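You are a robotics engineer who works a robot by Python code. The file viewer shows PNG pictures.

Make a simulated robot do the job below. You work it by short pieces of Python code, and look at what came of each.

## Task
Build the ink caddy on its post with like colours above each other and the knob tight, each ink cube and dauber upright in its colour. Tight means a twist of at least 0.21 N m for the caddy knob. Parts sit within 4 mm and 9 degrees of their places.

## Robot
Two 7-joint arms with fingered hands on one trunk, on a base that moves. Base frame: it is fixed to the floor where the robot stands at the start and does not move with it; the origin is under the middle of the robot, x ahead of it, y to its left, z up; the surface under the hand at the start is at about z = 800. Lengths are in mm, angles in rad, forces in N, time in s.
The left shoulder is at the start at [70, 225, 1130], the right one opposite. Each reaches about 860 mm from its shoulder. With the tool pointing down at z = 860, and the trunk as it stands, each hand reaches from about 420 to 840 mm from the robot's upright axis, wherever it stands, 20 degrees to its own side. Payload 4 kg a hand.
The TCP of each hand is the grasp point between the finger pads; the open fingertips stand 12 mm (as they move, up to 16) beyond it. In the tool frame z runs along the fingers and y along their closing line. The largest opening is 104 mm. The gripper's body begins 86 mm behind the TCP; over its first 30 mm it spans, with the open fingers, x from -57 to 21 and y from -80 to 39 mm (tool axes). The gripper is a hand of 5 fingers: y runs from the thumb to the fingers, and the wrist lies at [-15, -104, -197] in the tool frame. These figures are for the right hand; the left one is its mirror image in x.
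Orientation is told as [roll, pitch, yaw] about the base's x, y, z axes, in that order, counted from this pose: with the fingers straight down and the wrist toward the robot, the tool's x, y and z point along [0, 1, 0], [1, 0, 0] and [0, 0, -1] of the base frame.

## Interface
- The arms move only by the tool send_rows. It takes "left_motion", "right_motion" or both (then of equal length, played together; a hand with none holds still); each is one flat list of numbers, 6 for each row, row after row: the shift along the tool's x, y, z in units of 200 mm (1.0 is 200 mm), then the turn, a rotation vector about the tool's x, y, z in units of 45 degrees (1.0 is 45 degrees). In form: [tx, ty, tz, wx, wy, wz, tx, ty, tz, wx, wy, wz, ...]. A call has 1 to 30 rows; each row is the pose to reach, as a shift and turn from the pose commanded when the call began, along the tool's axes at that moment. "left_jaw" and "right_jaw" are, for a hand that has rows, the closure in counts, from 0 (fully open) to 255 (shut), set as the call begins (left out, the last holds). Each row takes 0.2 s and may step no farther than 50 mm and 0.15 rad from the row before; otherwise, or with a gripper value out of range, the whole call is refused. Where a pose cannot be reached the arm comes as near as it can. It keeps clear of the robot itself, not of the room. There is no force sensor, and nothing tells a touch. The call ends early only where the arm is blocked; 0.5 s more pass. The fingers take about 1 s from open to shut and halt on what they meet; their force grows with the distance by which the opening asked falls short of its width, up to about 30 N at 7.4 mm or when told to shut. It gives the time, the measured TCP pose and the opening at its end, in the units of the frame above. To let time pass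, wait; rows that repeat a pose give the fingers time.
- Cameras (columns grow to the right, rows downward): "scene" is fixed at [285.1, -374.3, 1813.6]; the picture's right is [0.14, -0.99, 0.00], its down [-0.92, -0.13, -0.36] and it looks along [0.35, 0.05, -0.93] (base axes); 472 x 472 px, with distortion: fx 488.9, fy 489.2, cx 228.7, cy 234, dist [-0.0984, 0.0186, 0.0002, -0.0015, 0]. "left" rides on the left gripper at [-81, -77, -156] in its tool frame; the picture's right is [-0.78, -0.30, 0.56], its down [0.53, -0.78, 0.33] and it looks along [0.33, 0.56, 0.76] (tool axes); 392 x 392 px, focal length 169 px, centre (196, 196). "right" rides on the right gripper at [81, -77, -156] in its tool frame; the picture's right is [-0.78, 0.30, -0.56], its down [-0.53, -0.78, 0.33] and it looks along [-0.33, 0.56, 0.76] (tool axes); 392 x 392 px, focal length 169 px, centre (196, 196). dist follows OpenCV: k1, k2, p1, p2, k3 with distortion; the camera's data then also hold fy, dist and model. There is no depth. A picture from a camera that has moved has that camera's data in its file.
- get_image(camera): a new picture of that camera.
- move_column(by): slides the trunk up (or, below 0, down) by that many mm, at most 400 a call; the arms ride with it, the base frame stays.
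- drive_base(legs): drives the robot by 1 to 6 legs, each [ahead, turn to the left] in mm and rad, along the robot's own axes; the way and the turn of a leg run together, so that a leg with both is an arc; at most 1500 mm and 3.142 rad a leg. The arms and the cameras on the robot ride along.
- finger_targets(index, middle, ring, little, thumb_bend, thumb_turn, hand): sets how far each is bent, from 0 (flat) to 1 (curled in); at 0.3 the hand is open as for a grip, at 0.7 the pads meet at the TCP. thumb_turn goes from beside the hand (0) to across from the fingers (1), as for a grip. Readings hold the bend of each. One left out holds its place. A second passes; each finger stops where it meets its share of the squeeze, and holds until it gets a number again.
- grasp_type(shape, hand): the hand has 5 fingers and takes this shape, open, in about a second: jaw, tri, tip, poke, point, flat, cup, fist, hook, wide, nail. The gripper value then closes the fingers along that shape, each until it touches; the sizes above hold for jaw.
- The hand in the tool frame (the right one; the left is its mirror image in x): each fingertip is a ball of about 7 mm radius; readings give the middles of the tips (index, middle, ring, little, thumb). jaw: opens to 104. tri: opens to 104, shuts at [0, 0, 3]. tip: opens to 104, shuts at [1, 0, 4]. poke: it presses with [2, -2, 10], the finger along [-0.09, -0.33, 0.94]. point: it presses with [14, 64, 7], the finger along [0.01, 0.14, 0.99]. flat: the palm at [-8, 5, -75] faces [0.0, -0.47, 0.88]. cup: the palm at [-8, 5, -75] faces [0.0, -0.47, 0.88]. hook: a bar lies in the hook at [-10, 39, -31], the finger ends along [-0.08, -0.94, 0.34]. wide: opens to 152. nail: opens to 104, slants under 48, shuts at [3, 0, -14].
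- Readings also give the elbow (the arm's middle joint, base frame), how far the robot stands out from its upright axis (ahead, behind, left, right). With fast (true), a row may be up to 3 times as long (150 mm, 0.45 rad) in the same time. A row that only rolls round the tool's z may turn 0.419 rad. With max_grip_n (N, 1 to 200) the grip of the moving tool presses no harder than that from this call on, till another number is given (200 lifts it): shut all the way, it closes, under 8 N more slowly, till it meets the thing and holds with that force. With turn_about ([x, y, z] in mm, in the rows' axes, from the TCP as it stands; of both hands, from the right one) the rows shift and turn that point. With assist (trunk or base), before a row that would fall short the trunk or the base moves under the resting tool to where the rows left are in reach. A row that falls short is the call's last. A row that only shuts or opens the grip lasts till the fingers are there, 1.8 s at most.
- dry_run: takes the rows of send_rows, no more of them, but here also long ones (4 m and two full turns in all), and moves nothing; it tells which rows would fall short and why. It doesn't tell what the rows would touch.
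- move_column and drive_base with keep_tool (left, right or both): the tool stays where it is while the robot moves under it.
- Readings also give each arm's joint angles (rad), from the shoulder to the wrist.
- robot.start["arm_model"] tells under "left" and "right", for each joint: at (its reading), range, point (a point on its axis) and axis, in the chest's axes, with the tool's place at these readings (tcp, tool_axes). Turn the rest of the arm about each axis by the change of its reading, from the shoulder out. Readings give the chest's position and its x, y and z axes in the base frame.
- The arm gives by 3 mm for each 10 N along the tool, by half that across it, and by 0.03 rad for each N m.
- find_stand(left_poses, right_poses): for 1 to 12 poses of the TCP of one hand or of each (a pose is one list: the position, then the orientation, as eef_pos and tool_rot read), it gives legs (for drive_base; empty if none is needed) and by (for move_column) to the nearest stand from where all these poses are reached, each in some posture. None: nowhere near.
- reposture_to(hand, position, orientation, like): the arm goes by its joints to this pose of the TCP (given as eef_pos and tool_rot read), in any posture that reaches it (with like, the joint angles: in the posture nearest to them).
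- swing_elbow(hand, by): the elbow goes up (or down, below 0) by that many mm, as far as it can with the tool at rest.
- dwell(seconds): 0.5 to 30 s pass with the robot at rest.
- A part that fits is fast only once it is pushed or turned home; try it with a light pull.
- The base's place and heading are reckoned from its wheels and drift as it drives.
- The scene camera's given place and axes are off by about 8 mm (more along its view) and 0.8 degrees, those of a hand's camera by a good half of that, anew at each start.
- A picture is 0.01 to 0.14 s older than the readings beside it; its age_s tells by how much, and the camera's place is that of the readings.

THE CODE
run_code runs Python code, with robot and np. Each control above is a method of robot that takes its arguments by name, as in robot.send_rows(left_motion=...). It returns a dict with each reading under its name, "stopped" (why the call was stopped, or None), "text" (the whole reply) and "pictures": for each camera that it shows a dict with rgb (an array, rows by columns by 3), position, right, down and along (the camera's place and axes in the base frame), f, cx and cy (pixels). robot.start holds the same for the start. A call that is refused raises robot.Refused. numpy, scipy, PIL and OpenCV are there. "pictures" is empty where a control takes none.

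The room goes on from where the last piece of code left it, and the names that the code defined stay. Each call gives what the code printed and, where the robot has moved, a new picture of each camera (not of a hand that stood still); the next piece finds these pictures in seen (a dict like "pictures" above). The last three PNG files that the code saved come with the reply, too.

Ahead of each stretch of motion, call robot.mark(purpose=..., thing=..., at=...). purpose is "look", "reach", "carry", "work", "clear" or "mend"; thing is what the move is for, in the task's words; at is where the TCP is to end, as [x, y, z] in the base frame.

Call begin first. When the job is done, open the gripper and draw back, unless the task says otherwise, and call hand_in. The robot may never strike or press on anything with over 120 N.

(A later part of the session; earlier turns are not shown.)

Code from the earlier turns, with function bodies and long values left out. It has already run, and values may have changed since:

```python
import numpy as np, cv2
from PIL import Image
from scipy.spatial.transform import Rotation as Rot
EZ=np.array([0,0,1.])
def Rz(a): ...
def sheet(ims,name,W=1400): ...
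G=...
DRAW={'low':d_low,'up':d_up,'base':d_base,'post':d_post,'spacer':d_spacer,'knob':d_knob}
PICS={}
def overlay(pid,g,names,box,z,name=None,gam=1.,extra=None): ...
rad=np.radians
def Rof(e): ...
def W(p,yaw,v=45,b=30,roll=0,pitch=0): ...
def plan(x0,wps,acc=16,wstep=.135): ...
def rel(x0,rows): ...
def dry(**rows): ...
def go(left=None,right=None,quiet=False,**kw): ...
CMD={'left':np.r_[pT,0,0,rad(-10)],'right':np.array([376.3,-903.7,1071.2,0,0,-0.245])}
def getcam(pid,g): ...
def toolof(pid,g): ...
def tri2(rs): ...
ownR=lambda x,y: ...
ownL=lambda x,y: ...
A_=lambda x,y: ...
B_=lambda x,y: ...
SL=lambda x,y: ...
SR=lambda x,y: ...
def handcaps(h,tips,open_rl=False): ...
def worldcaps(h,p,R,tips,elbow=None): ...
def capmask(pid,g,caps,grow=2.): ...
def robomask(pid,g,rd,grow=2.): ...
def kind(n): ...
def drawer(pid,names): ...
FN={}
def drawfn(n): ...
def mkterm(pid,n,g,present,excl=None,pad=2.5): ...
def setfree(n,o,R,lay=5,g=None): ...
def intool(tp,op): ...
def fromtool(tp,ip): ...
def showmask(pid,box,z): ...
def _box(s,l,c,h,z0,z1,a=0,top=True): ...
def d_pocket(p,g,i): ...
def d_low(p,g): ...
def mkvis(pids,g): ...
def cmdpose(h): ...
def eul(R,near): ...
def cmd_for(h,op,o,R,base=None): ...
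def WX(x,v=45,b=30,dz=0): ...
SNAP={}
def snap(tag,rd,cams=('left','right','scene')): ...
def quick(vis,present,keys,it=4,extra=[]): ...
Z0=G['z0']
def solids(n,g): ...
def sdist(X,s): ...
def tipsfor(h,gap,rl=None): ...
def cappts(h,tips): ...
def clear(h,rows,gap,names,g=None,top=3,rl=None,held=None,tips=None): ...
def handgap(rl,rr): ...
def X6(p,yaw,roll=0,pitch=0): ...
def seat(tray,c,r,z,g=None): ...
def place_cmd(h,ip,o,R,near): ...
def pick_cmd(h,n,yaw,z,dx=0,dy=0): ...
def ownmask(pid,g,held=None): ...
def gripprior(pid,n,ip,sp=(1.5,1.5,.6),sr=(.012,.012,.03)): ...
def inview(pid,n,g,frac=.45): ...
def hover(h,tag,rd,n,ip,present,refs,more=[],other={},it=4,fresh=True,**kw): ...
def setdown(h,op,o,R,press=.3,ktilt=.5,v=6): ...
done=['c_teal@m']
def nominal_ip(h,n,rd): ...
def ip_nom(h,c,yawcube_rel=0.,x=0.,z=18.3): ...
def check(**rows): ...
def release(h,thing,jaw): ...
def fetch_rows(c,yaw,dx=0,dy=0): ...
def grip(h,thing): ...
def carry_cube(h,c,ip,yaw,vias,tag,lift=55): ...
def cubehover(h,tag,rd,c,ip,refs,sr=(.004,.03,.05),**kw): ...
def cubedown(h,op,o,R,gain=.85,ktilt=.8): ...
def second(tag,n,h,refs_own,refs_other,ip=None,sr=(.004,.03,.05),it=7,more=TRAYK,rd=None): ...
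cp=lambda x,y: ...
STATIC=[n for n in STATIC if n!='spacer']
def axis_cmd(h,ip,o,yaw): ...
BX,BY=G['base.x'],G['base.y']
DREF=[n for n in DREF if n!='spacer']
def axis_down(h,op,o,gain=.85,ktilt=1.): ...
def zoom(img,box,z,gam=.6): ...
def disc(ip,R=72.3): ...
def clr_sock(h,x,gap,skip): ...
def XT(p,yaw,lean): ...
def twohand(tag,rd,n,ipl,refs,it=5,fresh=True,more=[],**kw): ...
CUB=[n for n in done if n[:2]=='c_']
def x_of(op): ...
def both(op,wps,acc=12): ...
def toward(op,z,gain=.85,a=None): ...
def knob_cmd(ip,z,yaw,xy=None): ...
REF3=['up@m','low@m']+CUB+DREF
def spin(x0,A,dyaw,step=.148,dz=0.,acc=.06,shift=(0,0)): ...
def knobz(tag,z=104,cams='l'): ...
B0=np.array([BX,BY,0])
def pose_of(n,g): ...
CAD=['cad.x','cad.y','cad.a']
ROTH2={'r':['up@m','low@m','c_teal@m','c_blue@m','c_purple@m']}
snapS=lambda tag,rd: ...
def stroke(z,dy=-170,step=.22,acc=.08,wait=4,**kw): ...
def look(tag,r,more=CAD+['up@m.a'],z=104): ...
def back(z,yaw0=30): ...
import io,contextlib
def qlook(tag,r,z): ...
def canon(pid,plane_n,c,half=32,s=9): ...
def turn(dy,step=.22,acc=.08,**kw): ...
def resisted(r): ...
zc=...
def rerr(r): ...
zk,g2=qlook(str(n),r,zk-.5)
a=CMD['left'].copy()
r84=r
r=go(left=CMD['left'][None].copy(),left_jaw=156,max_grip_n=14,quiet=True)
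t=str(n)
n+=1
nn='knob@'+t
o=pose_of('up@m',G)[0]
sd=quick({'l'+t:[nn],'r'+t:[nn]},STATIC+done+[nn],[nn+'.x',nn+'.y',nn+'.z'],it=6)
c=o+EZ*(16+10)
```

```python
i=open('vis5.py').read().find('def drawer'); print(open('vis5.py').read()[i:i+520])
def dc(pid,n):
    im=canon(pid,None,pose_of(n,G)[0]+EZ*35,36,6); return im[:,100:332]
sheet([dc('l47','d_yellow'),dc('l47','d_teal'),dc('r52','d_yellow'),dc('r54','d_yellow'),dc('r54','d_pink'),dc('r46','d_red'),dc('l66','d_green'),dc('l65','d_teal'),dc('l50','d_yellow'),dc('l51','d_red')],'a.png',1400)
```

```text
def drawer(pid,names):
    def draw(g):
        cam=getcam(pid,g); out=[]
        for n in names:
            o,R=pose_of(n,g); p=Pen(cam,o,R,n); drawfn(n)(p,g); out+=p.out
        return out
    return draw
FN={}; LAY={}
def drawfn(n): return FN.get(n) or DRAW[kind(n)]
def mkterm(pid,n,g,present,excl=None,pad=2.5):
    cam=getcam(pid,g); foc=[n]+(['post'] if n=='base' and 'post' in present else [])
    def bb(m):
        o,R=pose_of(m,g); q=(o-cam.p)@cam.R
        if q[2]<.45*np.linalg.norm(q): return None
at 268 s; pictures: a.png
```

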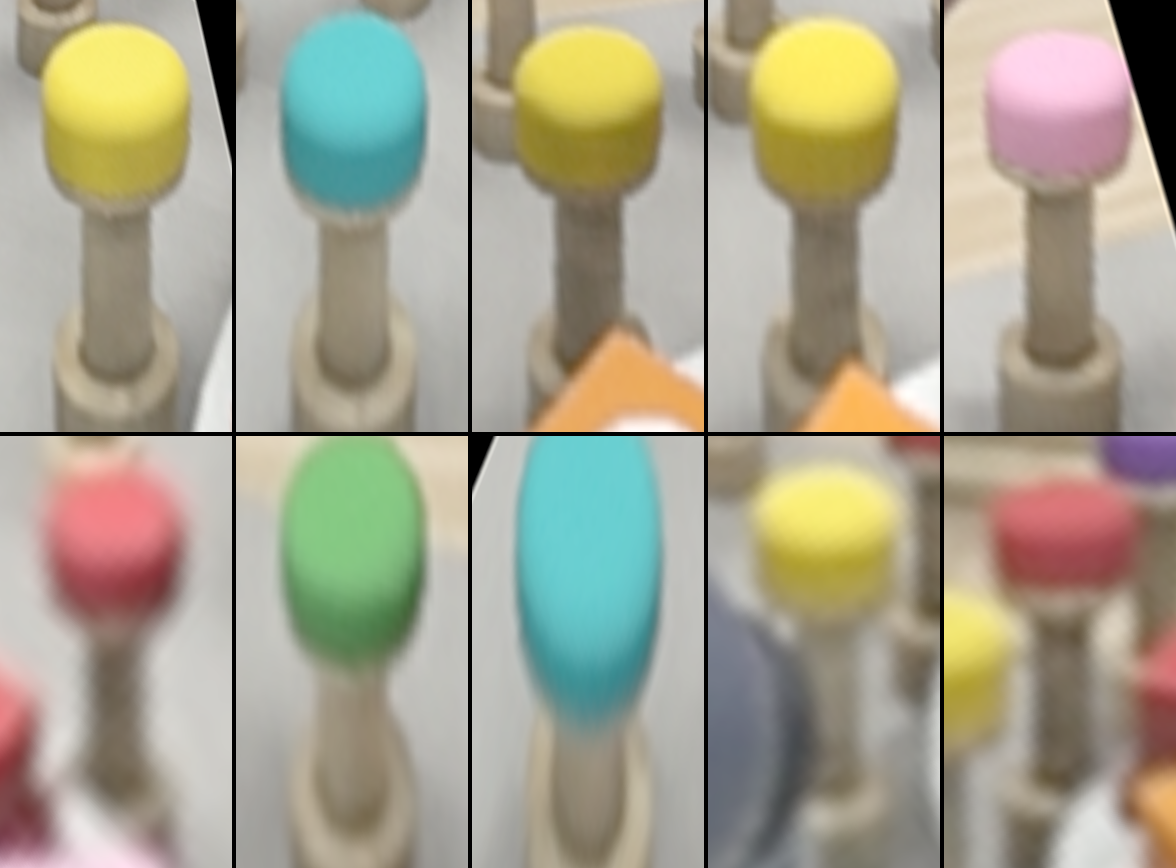

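```python
nn='knob@85'; o=pose_of('up@m',G)[0]
setfree('knob@m',np.array([G['up@m.x'],G['up@m.y'],G[nn+'.z']]),np.eye(3),lay=5.5); done.append('knob@m')
G['cad.x']=0.;G['cad.y']=.3;G['cad.a']=rad(-.2)
ORDER=[('red',72,72),('teal',72,72),('yellow',72,72),('purple',72,72),('blue',44,40),('orange',44,40),('green',96,100),('pink',96,100)]
DZ=55.; LEAN=2.5
def dpick(c,yaw):
    x=XT(np.zeros(3),yaw,LEAN); x[:3]=pose_of('d_'+c,G)[0]+EZ*DZ-Rof(x[3:])@[0,.4,0]; return x
def dseat(c): return seat('up@m',c,G['up_r'],G['up_t'])[0]
def dplace(c,yaw,dz=0):
    x=XT(np.zeros(3),yaw,LEAN); x[:3]=dseat(c)+EZ*(DZ+dz)-Rof(x[3:])@[0,.4,0]; return x
g=dict(G); stand=[]; left_=['d_'+c for c,_,_ in ORDER]; PL=[]
base_=['base','post','low@m']+done
for c,y1,y2 in ORDER:
    left_.remove('d_'+c)
    print(c,'pick',clear('right',dpick(c,y1),33,base_+left_+stand,g=g,top=2),'| place',clear('right',dplace(c,y2),33,base_+left_+stand,g=g,top=3))
    setfree('d_'+c+'@p',dseat(c),np.eye(3),g=g); stand.append('d_'+c+'@p'); PL+= [dpick(c,y1),dplace(c,y2)]
PL=np.array(PL)
for p,yw in (((505,-372,62),-68),((490,-380,60),-68),((480,-385,55),-75),((470,-390,55),-60),((500,-360,55),-75)):
    xl=X6(np.array(p)+[0,0,Z0],yw); cp=xl[:3]+Rof(xl[3:])@[-81,-77,-156]; d=cp-[BX,BY,Z0+106]
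    q=-d@Rof(xl[3:]); uv=196+169*np.array([q@[-.78,-.3,.56],q@[.53,-.78,.33]])/(q@[.33,.56,.76])
    print(p,yw,handgap(np.repeat(xl[None],len(PL),0),PL),'cam dist',np.linalg.norm(d).round(),'dir',np.degrees(np.arctan2(d[1],d[0])).round(),'elev',np.degrees(np.arcsin(d[2]/np.linalg.norm(d))).round(),uv.round(),clear('left',xl,40,base_,top=1))
print(robot.dry_run(right_motion=rel(CMD['right'],PL+[0,0,0,0,0,0]))['text'][:300])
```

```text
red pick d_purple/t2:4.2 d_yellow/i2:5.5 | place up@m/t3:28.2 knob@m/i3:34.5 post/i3:52.1
teal pick d_yellow/t2:4.3 up@m/t1:27.7 | place up@m/t3:28.2 knob@m/m3:34.9 post/m3:52.6
yellow pick d_red@p/t0:11.1 c_red@m/t3:13.4 | place knob@m/t3:14.2 up@m/t3:28.7 post/t3:33.7
purple pick up@m/i1:22.1 c_red@m/i2:23.5 | place knob@m/m3:17.7 up@m/t3:28.3 d_teal@p/i2:34.1
blue pick d_orange/i2:5.2 d_pink/t2:13.6 | place d_teal@p/i2:6.4 knob@m/m3:16.0 d_purple@p/m3:20.2
orange pick d_red@p/wrist:58.6 d_yellow@p/cam:60.0 | place knob@m/t3:15.1 d_red@p/t3:15.9 d_yellow@p/t3:27.5
green pick d_pink/m2:3.5 rack/t1:63.8 | place d_teal@p/t3:14.3 knob@m/t3:15.6 d_yellow@p/m3:26.6
pink pick low@m/i2:69.0 c_red@m/i2:69.2 | place d_red@p/m2:5.8 knob@m/i3:15.6 d_purple@p/i3:21.6
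(505, -372, 62) -68 (36, 13, 'palm', 'm1') cam dist 285.0 dir 125.0 elev 23.0 [155. 107.] up@m/m1:52.6
(490, -380, 60) -68 (32, 13, 'palm', 'm2') cam dist 287.0 dir 129.0 elev 23.0 [146. 115.] up@m/m1:47.8
(480, -385, 55) -75 (29, 13, 'palm', 'i2') cam dist 293.0 dir 129.0 elev 21.0 [129. 128.] up@m/m1:45.2
(470, -390, 55) -60 (31, 13, 'palm', 'i2') cam dist 284.0 dir 136.0 elev 22.0 [144. 111.] up@m/m1:47.0
(500, -360, 55) -75 (48, 13, 'palm', 'm1') cam dist 301.0 dir 122.0 elev 20.0 [139. 110.] up@m/m1:62.9
every row is in reach
right fingertips at the last pose, as now bent (base frame): [[565.0, -577.0, 947.0], [582.0, -574.0, 948.0], [605.0, -603.0, 1004.0], [616.0, -603.0, 1011.0], [582.0, -622.0, 946.0]]
at 268 s; pictures: scene
```

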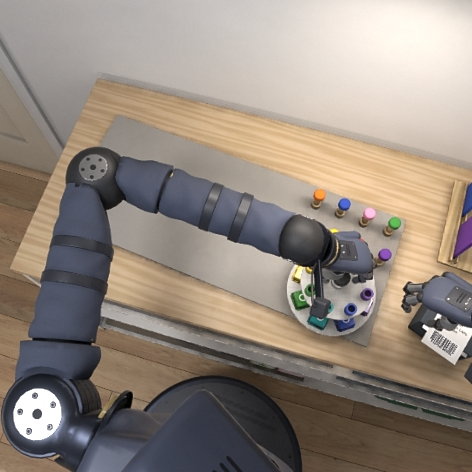

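```python
g=dict(G); stand=[]; left_=['d_'+c for c,_,_ in ORDER]
for c,y1,y2 in ORDER:
    left_.remove('d_'+c)
    print(c,'pick ',[(y,clear('right',dpick(c,y),30,base_+left_+stand,g=g,top=1)) for y in (30,40,50,60,76,90,100,110)])
    print(c,'place',[(y,clear('right',dplace(c,y),30,base_+left_+stand,g=g,top=1).split(':')[1]) for y in (26,34,42,50,60,72,90,100,108)])
    setfree('d_'+c+'@p',dseat(c),np.eye(3),g=g); stand.append('d_'+c+'@p')
```

```text
red pick  [(30, 'up@m/t2:5.4'), (40, 'd_yellow/i2:7.1'), (50, 'd_yellow/i2:4.7'), (60, 'd_yellow/i2:4.2'), (76, 'd_purple/t2:5.0'), (90, 'up@m/i1:4.4'), (100, 'up@m/i1:-1.1'), (110, 'up@m/i1:-5.9')]
red place [(26, '23.9'), (34, '26.7'), (42, '27.4'), (50, '27.3'), (60, '27.6'), (72, '27.9'), (90, '27.1'), (100, '23.8'), (108, '21.4')]
teal pick  [(30, 'd_red@p/wrist:14.6'), (40, 'd_red@p/wrist:13.4'), (50, 'd_yellow/t2:11.6'), (60, 'd_yellow/t2:7.9'), (76, 'd_yellow/t2:5.1'), (90, 'd_yellow/t2:6.5'), (100, 'd_yellow/t2:9.6'), (110, 'd_yellow/t2:13.8')]
teal place [(26, '19.3'), (34, '21.1'), (42, '23.5'), (50, '26.1'), (60, '28.1'), (72, '28.1'), (90, '27.6'), (100, '27.6'), (108, '26.9')]
yellow pick  [(30, 'up@m/t2:-5.2'), (40, 'd_red@p/t0:-2.4'), (50, 'd_red@p/t0:0.3'), (60, 'd_red@p/t0:4.6'), (76, 'd_red@p/t0:13.5'), (90, 'c_orange@m/i3:18.4'), (100, 'c_orange@m/i3:14.5'), (110, 'c_orange@m/i3:10.9')]
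yellow place [(26, '24.1'), (34, '21.6'), (42, '19.4'), (50, '17.6'), (60, '16.1'), (72, '15.5'), (90, '17.2'), (100, '19.3'), (108, '21.5')]
purple pick  [(30, 'd_green/m2:28.0'), (40, 'd_green/m2:32.6'), (50, 'c_red@m/i2:31.1'), (60, 'c_red@m/i2:27.2'), (76, 'up@m/i1:20.3'), (90, 'up@m/i1:14.6'), (100, 'up@m/i1:11.9'), (110, 'up@m/i1:10.7')]
purple place [(26, '19.3'), (34, '17.8'), (42, '16.9'), (50, '16.5'), (60, '17.0'), (72, '18.7'), (90, '16.7'), (100, '16.9'), (108, '17.7')]
blue pick  [(30, 'd_orange/i2:11.1'), (40, 'd_orange/i2:7.1'), (50, 'd_orange/i2:4.6'), (60, 'd_orange/i2:4.1'), (76, 'd_pink/t2:4.9'), (90, 'd_orange/m2:4.5'), (100, 'd_orange/m2:4.7'), (110, 'd_orange/m2:7.0')]
blue place [(26, '13.9'), (34, '9.4'), (42, '5.1'), (50, '1.0'), (60, '-3.0'), (72, '-4.4'), (90, '-2.9'), (100, '-3.5'), (108, '-4.1')]
orange pick  [(30, 'd_red@p/wrist:48.2'), (40, 'd_red@p/wrist:55.2'), (50, 'd_red@p/cam:58.4'), (60, 'd_red@p/cam:52.1'), (76, 'd_red@p/cam:53.0'), (90, 'd_pink/t2:59.1'), (100, 'd_pink/t2:61.5'), (110, 'd_pink/t2:65.0')]
orange place [(26, '15.4'), (34, '15.7'), (42, '15.2'), (50, '11.5'), (60, '6.8'), (72, '1.5'), (90, '-3.2'), (100, '-3.2'), (108, '-3.7')]
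green pick  [(30, 'd_pink/i2:11.3'), (40, 'd_pink/i2:7.3'), (50, 'd_pink/i2:4.7'), (60, 'd_pink/i2:4.3'), (76, 'd_pink/m2:7.5'), (90, 'd_pink/m2:4.6'), (100, 'd_pink/m2:4.8'), (110, 'd_pink/m2:7.1')]
green place [(26, '-3.9'), (34, '-3.1'), (42, '-2.9'), (50, '-3.5'), (60, '-2.4'), (72, '1.2'), (90, '9.1'), (100, '14.3'), (108, '15.8')]
pink pick  [(30, 'd_red@p/cam:48.8'), (40, 'd_red@p/cam:54.0'), (50, 'd_red@p/cam:64.1'), (60, 'd_red@p/cam:77.2'), (76, 'low@m/i3:76.6'), (90, 'low@m/i2:71.6'), (100, 'low@m/i2:67.7'), (110, 'low@m/i2:64.4')]
pink place [(26, '-4.4'), (34, '-4.4'), (42, '-3.6'), (50, '-2.1'), (60, '-4.0'), (72, '-4.0'), (90, '0.5'), (100, '5.5'), (108, '9.9')]
at 268 s; pictures: none, as the robot has not moved
```

```python
ORDER=[('purple',42),('red',42),('yellow',84),('teal',84),('green',104),('pink',108),('blue',30),('orange',30)]
JAWD=180
def mind(s): return min(float(w.split(':')[1]) for w in s.split())
def stempts(ip): 
    a=np.linspace(0,6.28,10); return ip[0]+np.vstack([np.c_[r*np.cos(a),r*np.sin(a),0*a+z] for r,z in ((5.3,0),(5.3,15),(5.3,30),(12,45),(12,58))])@ip[1].T
def reach_rows(c,yaw,lift):
    x0=CMD['right']; xe=dpick(c,yaw); others=[m for m in STATIC+done if m!='d_'+c]; best=None
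    for f in (.35,.5,.65,.8,1.):
        xm=x0+f*(xe-x0); xm[2]=x0[2]+lift; xm[3:]=x0[3:]+min(1,f+.1)*(xe-x0)[3:]
        wp=([WX(x0,16,14,dz=lift)] if lift else [])+[WX(xm,40,45),WX(xe,30,14,dz=34),WX(xe,11)]
        rows=plan(x0,wp,acc=14); m=rows[:,2]>xe[2]+24; m&=np.linalg.norm(rows[:,:2]-x0[:2],axis=1)>6
        d=mind(clear('right',rows[m],31,STATIC+done))
        if best is None or d>best[0]: best=(d,rows,f)
        if d>9: break
    print('reach',c,len(best[1]),'rows f',best[2],'clear %.1f'%best[0],clear('right',best[1],31,others)); return best[1]
xl0=CMD['left'].copy(); xl=X6([505,-372,Z0+66],-68)
rl=plan(xl0,[WX(xl0,16,14,dz=30),W([517,-415,Z0+150],-70,35,45),WX(xl,25)],acc=14)
rr=reach_rows('purple',42,0)
print(len(rl),clear('left',rl[1:],41,[m for m in STATIC+done if m!='knob@m']),handgap(rl,rr),dry(left=rl,right=rr)[:30])
robot.mark(purpose='reach',thing='purple dauber',at=[float(v) for v in rr[-1][:3]])
r=go(left=rl,right=rr,right_jaw=JAWD)
t=str(n); n+=1
LOTH={'l':['up@m','low@m','c_teal@m','c_green@m','c_yellow@m','knob@m','d_teal','d_orange']}
hover('right',t,r,None,None,STATIC+done,['up@m','low@m']+CUB+DREF,other=LOTH,it=5)
print('dauber head in tool',(pose_of('d_purple',G)[0]+EZ*51.5-toolof('r'+t,G)[0])@toolof('r'+t,G)[1])
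sheet([overlay('r'+t,G,DREF+['up@m'],(60,120,260,320),4,None,.6),overlay('l'+t,G,['up@m','knob@m']+DREF,(70,40,220,190),5,None,.6)],'a.png',1600)
```

```text
reach purple 10 rows f 0.35 clear 15.0 d_red/i2:6.3 up@m/i2:27.6 d_green/m2:33.4
11 post/i3:28.1 up@m/t3:31.0 spacer@m/i3:51.1 (43, 1, 'i1', 'i1') every row is in reach
left fin
t 270.7 stopped: None chest z 1132.1
  left [504.6, -371.7, 872.6] err [-0.4   0.3  -0.84] rot err mrad [ 0. -2. -7.] gap 42.6 bend [0.55, 0.54, 0.95, 0.97, 0.53, 1.0] 
     tips [[-7.3, 27.2, 4.3], [8.8, 27.4, 3.1], [-1.7, -28.9, 3.2]] q [1.564, 0.867, -1.817, 2.409, 0.925, -0.904, 0.801]
  right [633.8, -642.5, 861.3] err [-0.34  1.67 -1.12] rot err mrad [1. 4. 2.] gap 30.5 bend [0.58, 0.58, 0.95, 0.96, 0.58, 1.0] 
     tips [[9.5, 21.8, 4.1], [-8.8, 22.0, 3.8], [0.4, -22.7, 2.8]] q [0.93, 0.81, -0.908, 1.703, 1.354, -1.117, -0.298]
r86 camera-reading [ 1.19 -1.77 -0.36] [-0.76 -0.82  1.98]
l86 camera-reading [0.25 2.48 0.72] [1.51 0.69 1.7 ]
r86:up@m:17 r86:low@m:15 r86:c_blue@m:10 r86:c_yellow@m:11 r86:c_orange@m:6 r86:c_red@m:11 r86:c_purple@m:8 r86:c_pink@m:9 r86:c_green@m:6 r86:d_purple:10 r86:d_red:19 r86:d_yellow:10 r86:d_blue:12 r86:d_teal:9 r86:d_orange:10 l86:up@m:14 l86:low@m:10 l86:c_teal@m:7 l86:c_green@m:8 l86:c_yellow@m:11 l86:knob@m:13 l86:d_orange:5
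right tool-cmd [ 0.33  0.22 -1.28] pic err [ 0.11 -0.54  0.04] [ 4.44 -0.17 -0.75]
dauber head in tool [ 0.05 -0.09  2.2 ]
at 271 s; pictures: scene, right, left, a.png
```

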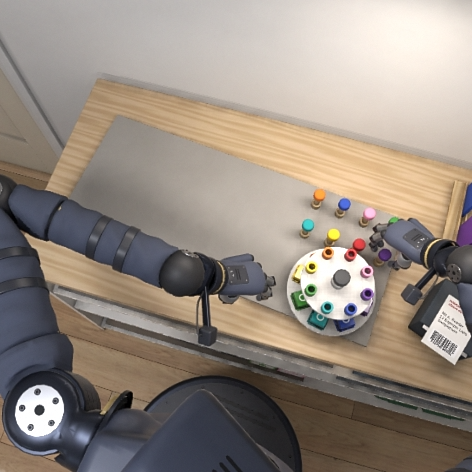

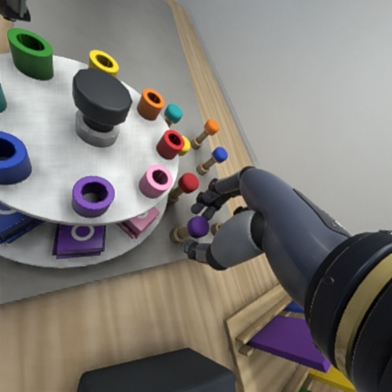

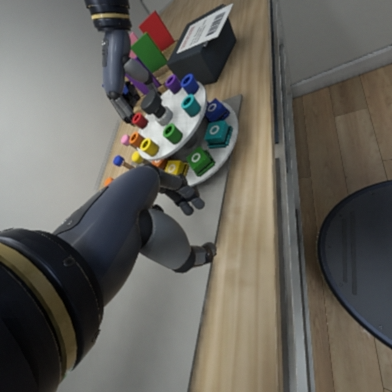

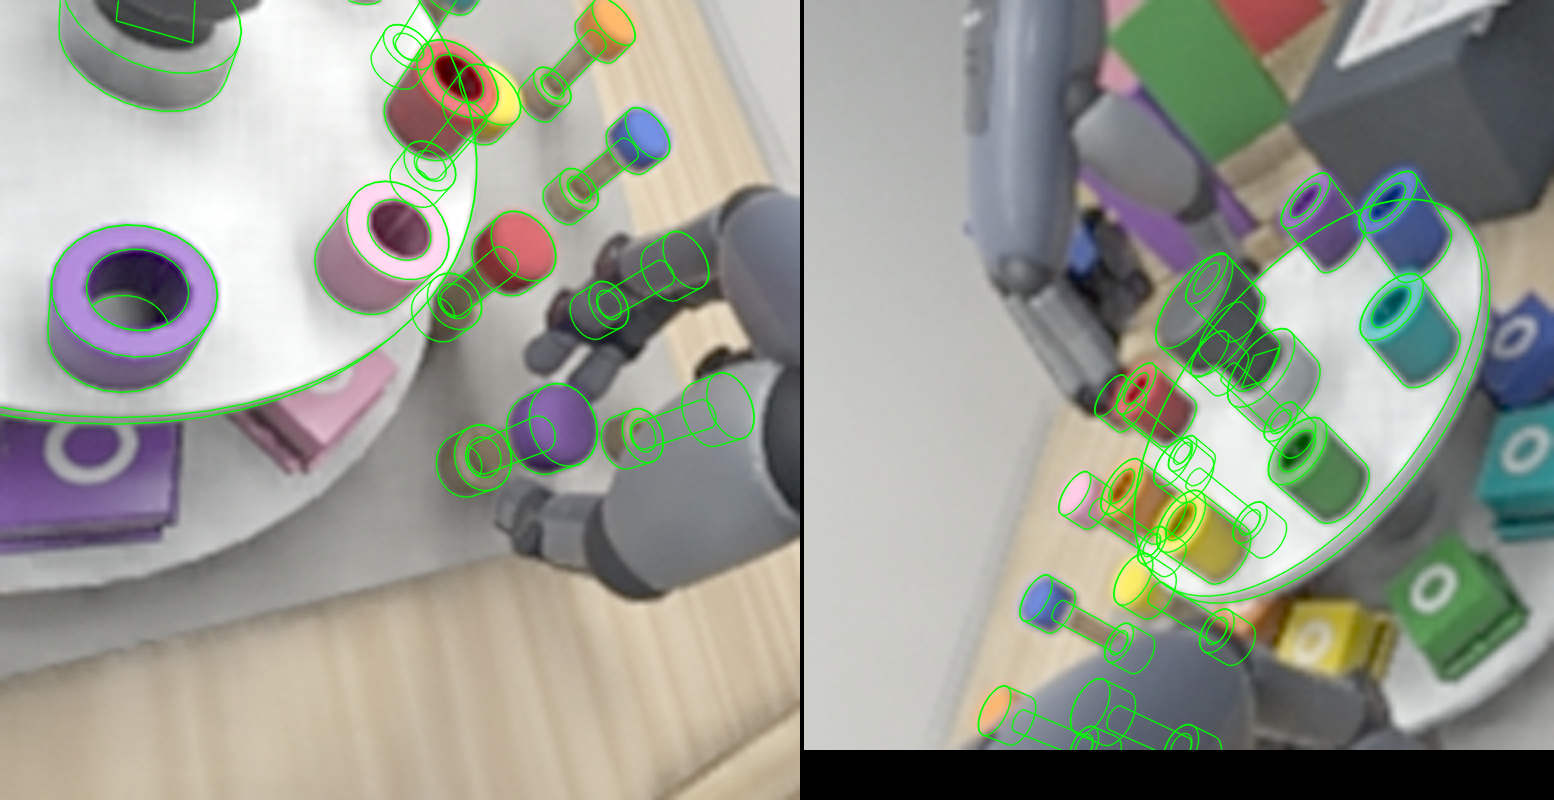

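```python
def d_held(p,g):
    p.cyl('m',(0,0),g['da_r'],0,44.8,top=False); p.cyl('w',(0,0),11.3,44.8,g['da_z0'],top=False); p.cyl('h',(0,0),g['da_R'],g['da_z0'],g['da_z'])
def drawfn(n): return FN.get(n) or (d_held if n[:2]=='d_' and '@' in n else DRAW[kind(n)])
def up_cmd(ip,o,yaw,k=1.):
    "command with the held dauber's tip at o; k of its lean is taken out"
    R0=Rof(XT(np.zeros(3),yaw,LEAN)[3:]); v=R0@ip[1][:,2]; R=Rot.from_rotvec(k*np.cross(v,EZ)).as_matrix()@R0
    return np.r_[o-R@ip[0],eul(R,rad(yaw))]
HOV=17.9+7
def carry_rows(c,yaw,ip,off=np.zeros(3)):
    x0=CMD['right']; xe=up_cmd(ip,dseat(c)+EZ*HOV-off,yaw); names=STATIC+done; best=None; hp=stempts(ip)
    for top in (8,20,32,44,50):
      for f in (.0,.15,.3):
        xa=x0+f*(xe-x0); xa[2]=xe[2]+top; xb=xe.copy(); xb[2]=xe[2]+top
        wp=[WX(x0,16,8,dz=26),WX(xa,40,40),WX(xb,35,min(top,22)),WX(xe,12)]
        rows=plan(x0,wp,acc=14); m=(rows[:,2]>x0[2]+20)&(np.linalg.norm(rows[:,:2]-xe[:2],axis=1)>4)
        d=mind(clear('right',rows[m],17,names,held=hp))
        if best is None or (d>best[0] and best[0]<9) or (d>=9 and len(rows)<len(best[1])): best=(d,rows,top,f)
    print('carry',c,len(best[1]),'rows top',best[2],'f',best[3],'clear %.1f'%best[0],clear('right',best[1],17,names,held=hp),handgap(CMD['left'],best[1])); return best[1]
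def RREF(): return ['up@m','low@m','knob@m']+CUB+DREF+[m for m in done if m[:2]=='d_']
LREF=['up@m','low@m','c_teal@m','c_green@m','knob@m']
def dlook(c,r,ip,it=6,sp=(1.5,1.5,1.),sr=(.05,.05,.01)):
    global n
    t=str(n); n+=1
    for k in range(2):
        with contextlib.redirect_stdout(io.StringIO()) as f:
            op,ip2=hover('right',t,r,'d_'+c,ip if k==0 else ip2,STATIC+done,RREF(),other={'l':['held']+LREF},it=it,sp=sp,sr=sr,fresh=(k==0))
    s=f.getvalue().split('\n'); print([w for w in s[0].split() if '@'+t in w or 'up@m' in w],s[1][:40],s[2])
    e=op[0]-dseat(c); print('  tip from its seat',e.round(2),'| axis at the socket mouth',(e+op[1][:,2]*max(0,17.9-e[2]))[:2].round(2))
    ims=[]
    for k,hw,z in (('r',45,7),('l',40,8)):
        u=getcam(k+t,G)(op[0]+op[1][:,2]*15)[0].astype(int); box=(max(0,u[0]-hw),max(0,u[1]-hw),u[0]+hw,u[1]+hw); ims.append(overlay(k+t,G,['up@m','d_'+c+'@'+t],box,z,None,.7))
    sheet(ims,'a.png',1400); return op,ip2
def pick_and_carry(c,yaw,off=np.zeros(3),t=None):
    robot.mark(purpose='reach',thing=c+' dauber',at=[float(v) for v in CMD['right'][:3]])
    r=go(right=CMD['right'][None].copy(),right_jaw=255,max_grip_n=12,quiet=True); print('gap',r['right_finger_gap'],[r['right_fingertips'][i] for i in (0,1,4)])
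    assert 9<r['right_finger_gap']<23
    tp=toolof('r'+t,G); o=pose_of('d_'+c,G)[0]; ip=intool(tp,(o,np.eye(3)))
    for L in (STATIC,DREF): L.remove('d_'+c)
    rows=carry_rows(c,yaw,ip,off); check(right=rows)
    robot.mark(purpose='carry',thing=c+' dauber',at=[float(v) for v in rows[-1][:3]-[0,0,HOV]])
    r=go(right=rows,quiet=True); print('gap',r['right_finger_gap'],'err',(np.array(r['right_eef_pos'])-CMD['right'][:3]).round(1))
    return dlook(c,r,ip)
Image.fromarray(zoom(PICS['r86']['img'],(55,55,155,160),7,.5)).save('b.png')
op,ip=pick_and_carry('purple',42,t=t)
```

```text
gap 16.1 [[8.6, 14.8, 5.9], [-7.7, 13.4, 3.8], [-0.1, -19.1, 2.7]]
carry purple 9 rows top 8 f 0.0 clear 15.6 up@m/held:6.7 d_red/i2:12.1 low@m/held:31.0 (153, 8, 'm1', 'i2')
gap 16.6 err [0.5 1.  0.2]
['r87:up@m:14', 'r87:d_purple@87:11', 'l87:d_purple@87:15', 'l87:up@m:13'] right tool-cmd [-0.42  0.92  1.7 ] pic e   held in tool [-1.4   0.62 53.51] turned in grip (deg) [-1.26 -2.37 -0.7 ] tilt [-0.6  -2.74]
  tip from its seat [ 2.33  1.95 26.85] | axis at the socket mouth [2.33 1.95]
at 274 s; pictures: scene, right, b.png, a.png
```

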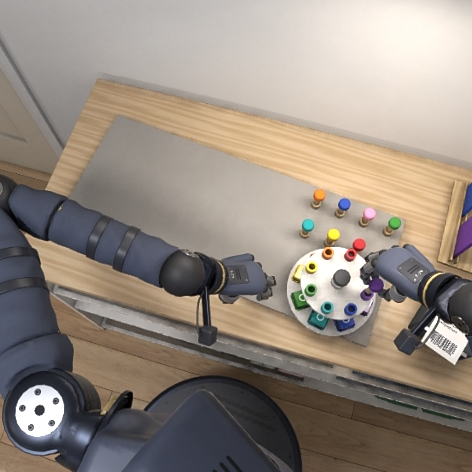

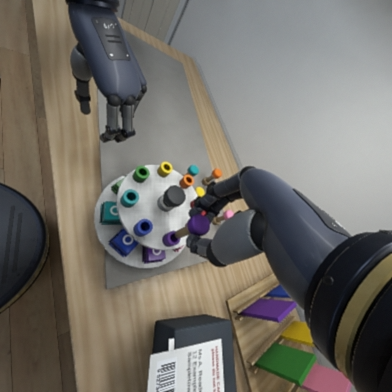

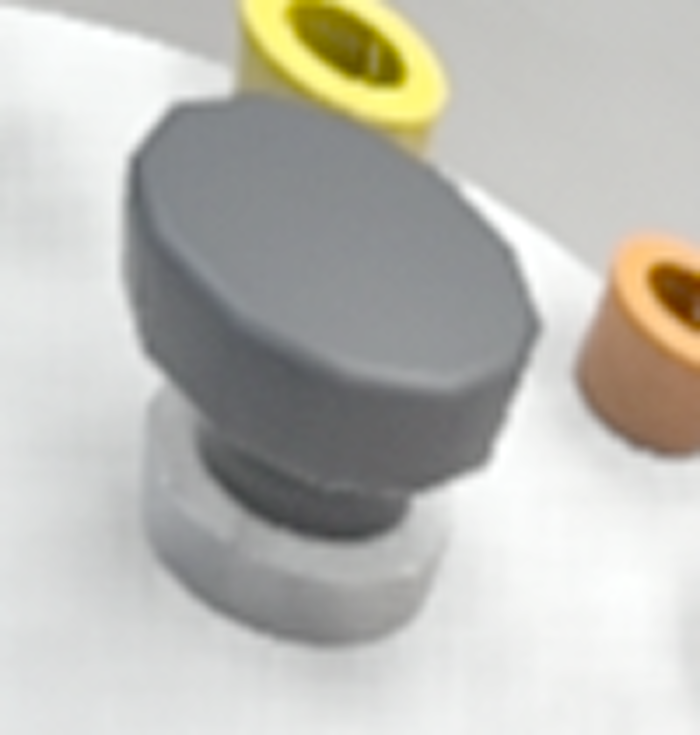

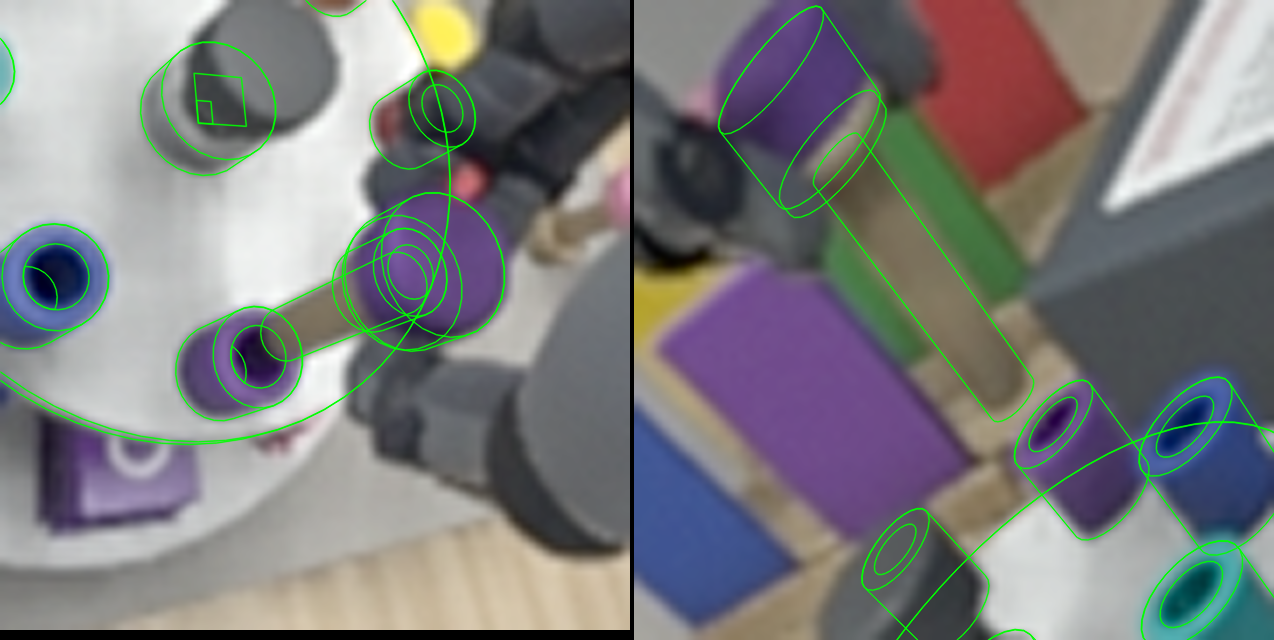

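```python
def ddown(c,op,z,gain=.9,kt=.7,v=5,zc=None):
    ax=op[1][:,2]; R=Rot.from_rotvec(kt*np.cross(ax,EZ)).as_matrix()@op[1]; s=dseat(c)
    o=np.r_[op[0][:2]+gain*(s-op[0])[:2],s[2]+z]; xe=cmd_for('right',op,o,R)
    wp=[WX(xe,v)]
    if op[0][2]-s[2]>21: 
        d=np.linalg.norm((xe-CMD['right'])[:2]); wp=[WX(xe,max(2.5,d/1.5),1.5,dz=max(21.5,op[0][2]-s[2]-3)-z)]+wp
    return plan(CMD['right'],wp,acc=8)
rows=ddown('purple',op,13,v=4); print(len(rows))
r=go(right=rows,quiet=True); print('err',(np.array(r['right_eef_pos'])-CMD['right'][:3]).round(1))
op,ip=dlook('purple',r,ip)
```

```text
8
err [ 0.4 -1.3  0.9]
['r88:up@m:15', 'r88:d_purple@88:15', 'l88:d_purple@88:13', 'l88:up@m:13'] right tool-cmd [-1.08 -0.58  2.12] pic e   held in tool [-1.82  1.74 51.22] turned in grip (deg) [-0.16 -0.61 -0.75] tilt [-0.43 -2.63]
  tip from its seat [ 0.89 -1.12 15.7 ] | axis at the socket mouth [ 0.79 -1.1 ]
at 276 s; pictures: scene, right, a.png
```

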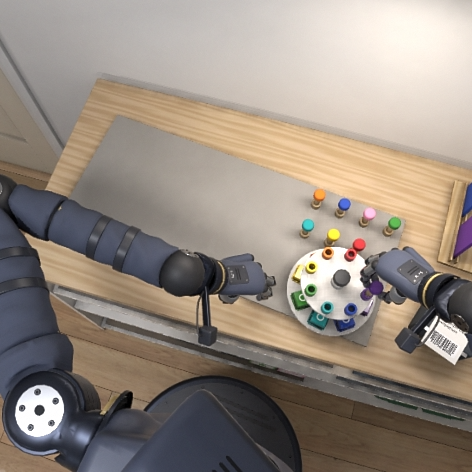

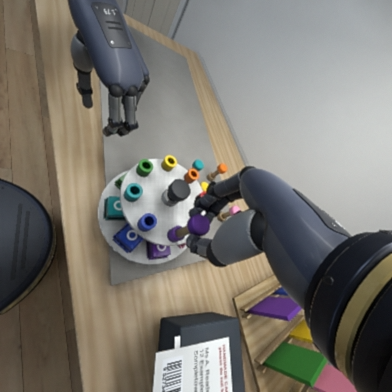

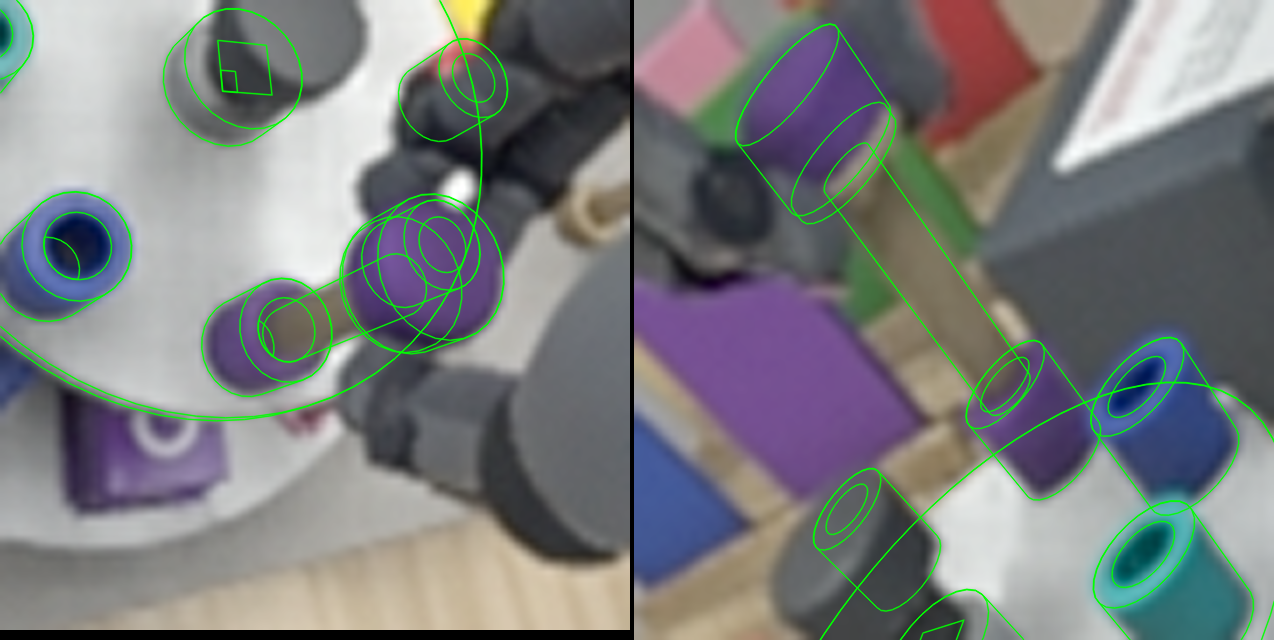

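```python
ZCUT={}
def d_heldz(z0):
    def f(p,g):
        p.cyl('m',(0,0),g['da_r'],z0,44.8,top=False); p.cyl('w',(0,0),11.3,44.8,g['da_z0'],top=False); p.cyl('h',(0,0),g['da_R'],g['da_z0'],g['da_z'])
    return f
def drawfn(n): return FN.get(n) or (d_heldz(ZCUT.get(n,2.)) if n[:2]=='d_' and '@' in n else DRAW[kind(n)])
def dlook(c,r,ip,it=6,sp=(1.5,1.5,1.),sr=(.05,.05,.01),tag=None):
    global n
    t=tag or str(n); n+=tag is None
    zt=(np.array(r['right_eef_pos'])+Rof(np.array(r['right_tool_rot']))@ip[0]-dseat(c))[2]+.7; ZCUT['d_'+c+'@'+t]=max(2.,17.9-zt-1)
    for k in range(2):
        with contextlib.redirect_stdout(io.StringIO()) as f:
            op,ip2=hover('right',t,r,'d_'+c,ip,STATIC+done,RREF(),other={'l':['held']+LREF},it=it,sp=sp,sr=sr,fresh=(k==0 and tag is None))
        if k==0 and np.linalg.norm(ip2[0]-ip[0])<1.2: break
        ip=(ip2[0]*.8+ip[0]*.2,ip2[1])
    s=f.getvalue().split('\n'); print([w for w in s[0].split() if '@'+t in w or 'up@m' in w],s[1][:40],s[2])
    e=op[0]-dseat(c); print('  tip from its seat',e.round(2),'| axis at the socket mouth',(e+op[1][:,2]*max(0,17.9-e[2]))[:2].round(2),'| head in tool',(ip2[0]+ip2[1][:,2]*52).round(1))
    ims=[]
    for k,hw,z in (('r',45,7),('l',40,8)):
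        u=getcam(k+t,G)(op[0]+op[1][:,2]*22)[0].astype(int); box=(max(0,u[0]-hw),max(0,u[1]-hw),u[0]+hw,u[1]+hw); ims.append(overlay(k+t,G,['up@m','d_'+c+'@'+t],box,z,None,.7))
    sheet(ims,'a.png',1400); return op,ip2
ip87=intool(toolof('r87',G),pose_of('d_purple@87',G))
op87,ip87=dlook('purple',SNAP['87']['rd'],ip87,tag='87')
op,ip=dlook('purple',r,ip87,tag='88')
sheet([zoom(PICS['r'+k]['img'],(160,195,225,255),9,.7) for k in ('87','88')],'b.png')
```

```text
['r87:up@m:15', 'r87:d_purple@87:14', 'l87:d_purple@87:11', 'l87:up@m:13'] right tool-cmd [-0.38  0.91  1.67] pic e   held in tool [-1.4   0.58 53.32] turned in grip (deg) [ 0.7   0.09 -0.32] tilt [-0.98 -2.16]
  tip from its seat [ 2.32  1.92 27.01] | axis at the socket mouth [2.32 1.92] | head in tool [1.  1.8 1.4]
['r88:up@m:15', 'r88:d_purple@88:15', 'l88:d_purple@88:14', 'l88:up@m:13'] right tool-cmd [-1.05 -0.54  2.15] pic e   held in tool [-1.41  1.18 52.4 ] turned in grip (deg) [-0.57 -0.12 -2.14] tilt [-0.47 -1.08]
  tip from its seat [ 0.18 -1.13 14.56] | axis at the socket mouth [ 0.12 -1.11] | head in tool [1.1 1.8 0.5]
at 276 s; pictures: a.png, b.png
```

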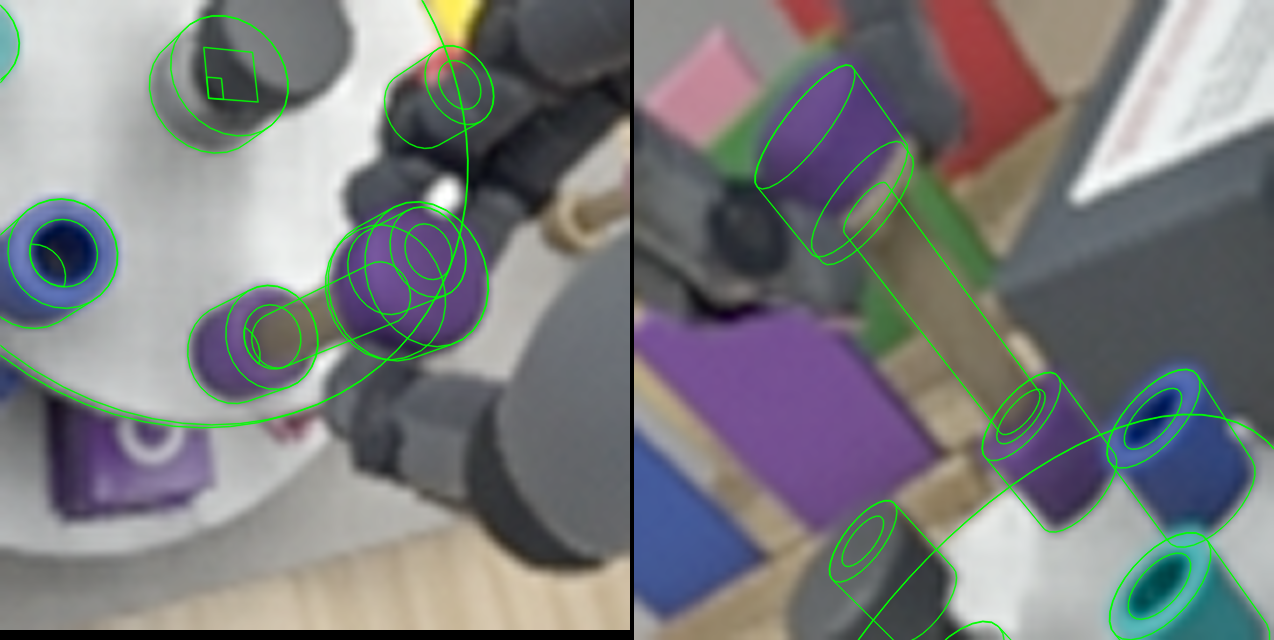

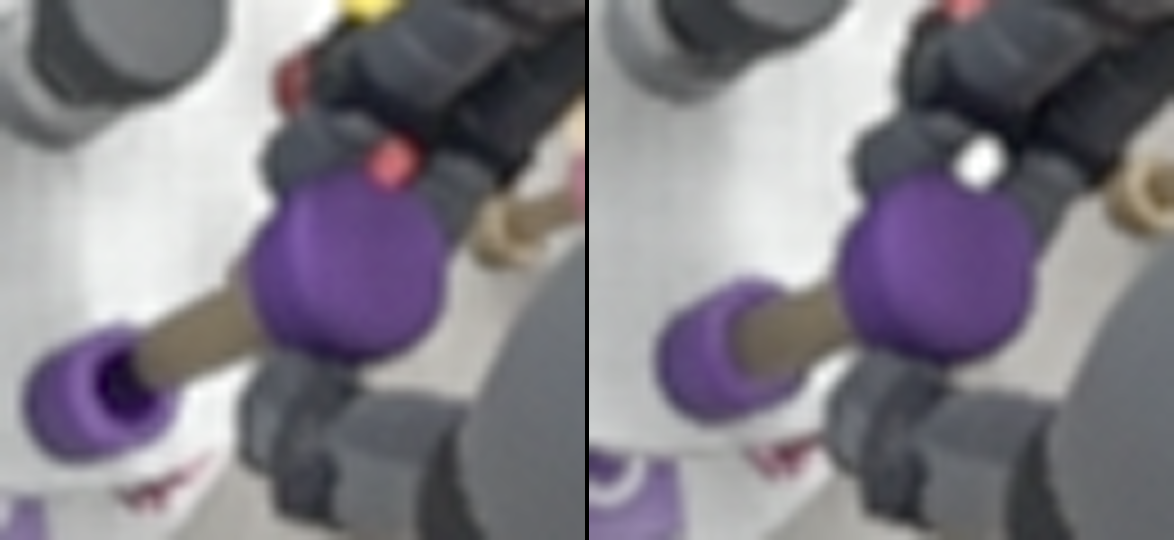

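```python
rows=ddown('purple',op,0.3,gain=.6,kt=.5,v=5); print(len(rows))
r=go(right=rows,quiet=True); print('err',(np.array(r['right_eef_pos'])-CMD['right'][:3]).round(1))
op,ip=dlook('purple',r,ip87)
```

```text
4
err [-0.9  0.6 -0.2]
['r89:up@m:15', 'r89:d_purple@89:12', 'l89:d_purple@89:11', 'l89:up@m:12'] right tool-cmd [-0.91 -0.31  1.91] pic e   held in tool [-3.66 -1.24 53.14] turned in grip (deg) [ 0.51 -1.58 -0.25] tilt [-3.    0.82]
  tip from its seat [-0.05 -3.19 -0.82] | axis at the socket mouth [ 0.22 -2.21] | head in tool [0.1 2.2 1.4]
at 277 s; pictures: scene, right, a.png
```

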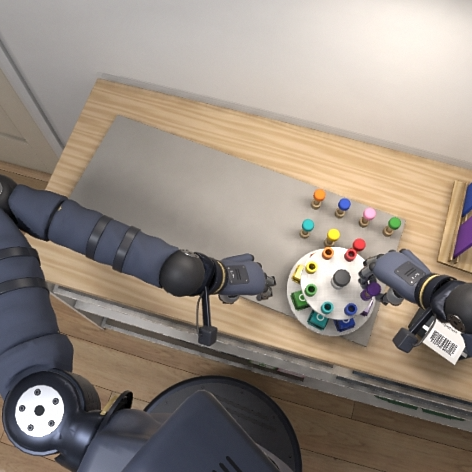

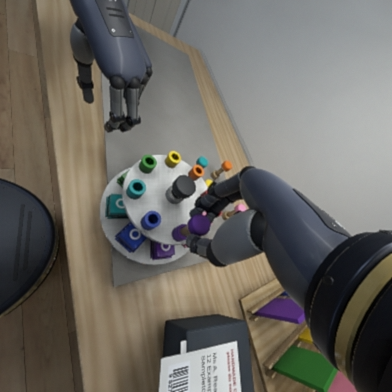

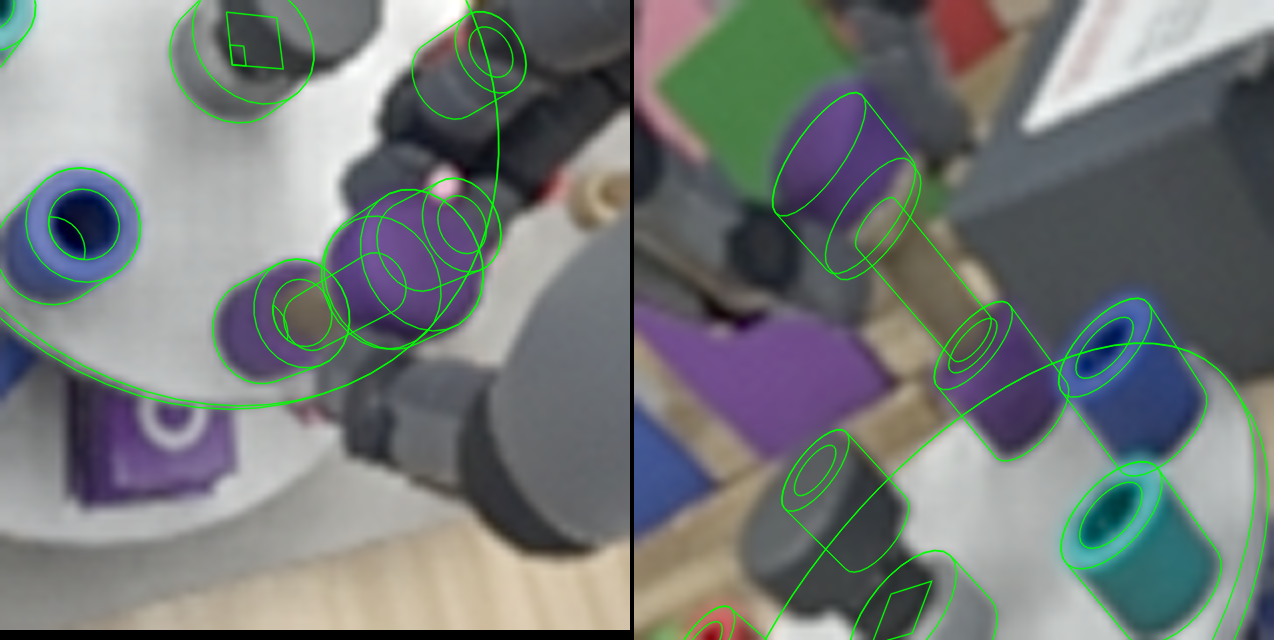

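```python
def let_go(c):
    robot.mark(purpose='clear',thing=c+' dauber',at=[float(v) for v in CMD['right'][:3]+[0,0,26]])
    r=go(right=CMD['right'][None].copy(),right_jaw=JAWD,quiet=True)
    Q=Rz(G['cad.a']); o=B0+Q.T@(dseat(c)-[G['cad.x'],G['cad.y'],0]-B0)-[0,0,1.5]
    setfree('d_'+c+'@m',o,np.eye(3),lay=5.5); ZCUT['d_'+c+'@m']=18.4; done.append('d_'+c+'@m')
def goto_dauber(c,yaw,prev):
    global n
    rr=reach_rows(c,yaw,30); check(right=rr)
    robot.mark(purpose='reach',thing=c+' dauber',at=[float(v) for v in rr[-1][:3]])
    r=go(right=rr,quiet=True); t=str(n); n+=1
    with contextlib.redirect_stdout(io.StringIO()) as f:
        m='d_'+prev+'@m'
        hover('right',t,r,None,None,STATIC+done,RREF(),other={'l':LREF+[m]},it=5,more=[m+'.'+k for k in ('z','tx','ty')])
    s=f.getvalue().split('\n'); print(s[2]); print(s[3]); print(s[4],'seat z',dseat(prev)[2].round(2))
    tp=toolof('r'+t,G); h=(pose_of('d_'+c,G)[0]+EZ*51.5-tp[0])@tp[1]; print('head in tool',h.round(1))
    sheet([overlay('r'+t,G,['d_'+c],(130,160,250,280),5,None,.6),overlay('l'+t,G,['up@m',m],(100,30,220,160),5,None,.6)],'b.png',1600)
    return t,h
let_go('purple'); t,h=goto_dauber('red',42,'purple')
```

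```text
reach red 10 rows f 0.35 clear 10.5 d_purple@m/t3:4.0 d_yellow/i2:6.3 up@m/i3:11.1
r90:up@m:15 r90:low@m:15 r90:knob@m:16 r90:c_yellow@m:14 r90:c_orange@m:13 r90:c_red@m:10 r90:c_purple@m:7 r90:c_pink@m:9 r90:c_green@m:5 r90:d_red:9 r90:d_yellow:9 r90:d_teal:9 r90:d_orange:9 r90:d_purple@m:8 l90:up@m:13 l90:low@m:10 l90:c_teal@m:7 l90:c_green@m:8 l90:knob@m:9 l90:d_purple@m:14
right tool-cmd [-0.92  0.6  -0.82] pic err [-0.14 -0.83  0.83] [ 0.14  3.65 -3.05]
d_purple@m.z 896.74±0.05, d_purple@m.tx -0.08±0.02, d_purple@m.ty 0.25±0.02 seat z 895.07
head in tool [-1.1  0.6  2.7]
at 281 s; pictures: scene, right, b.png
```

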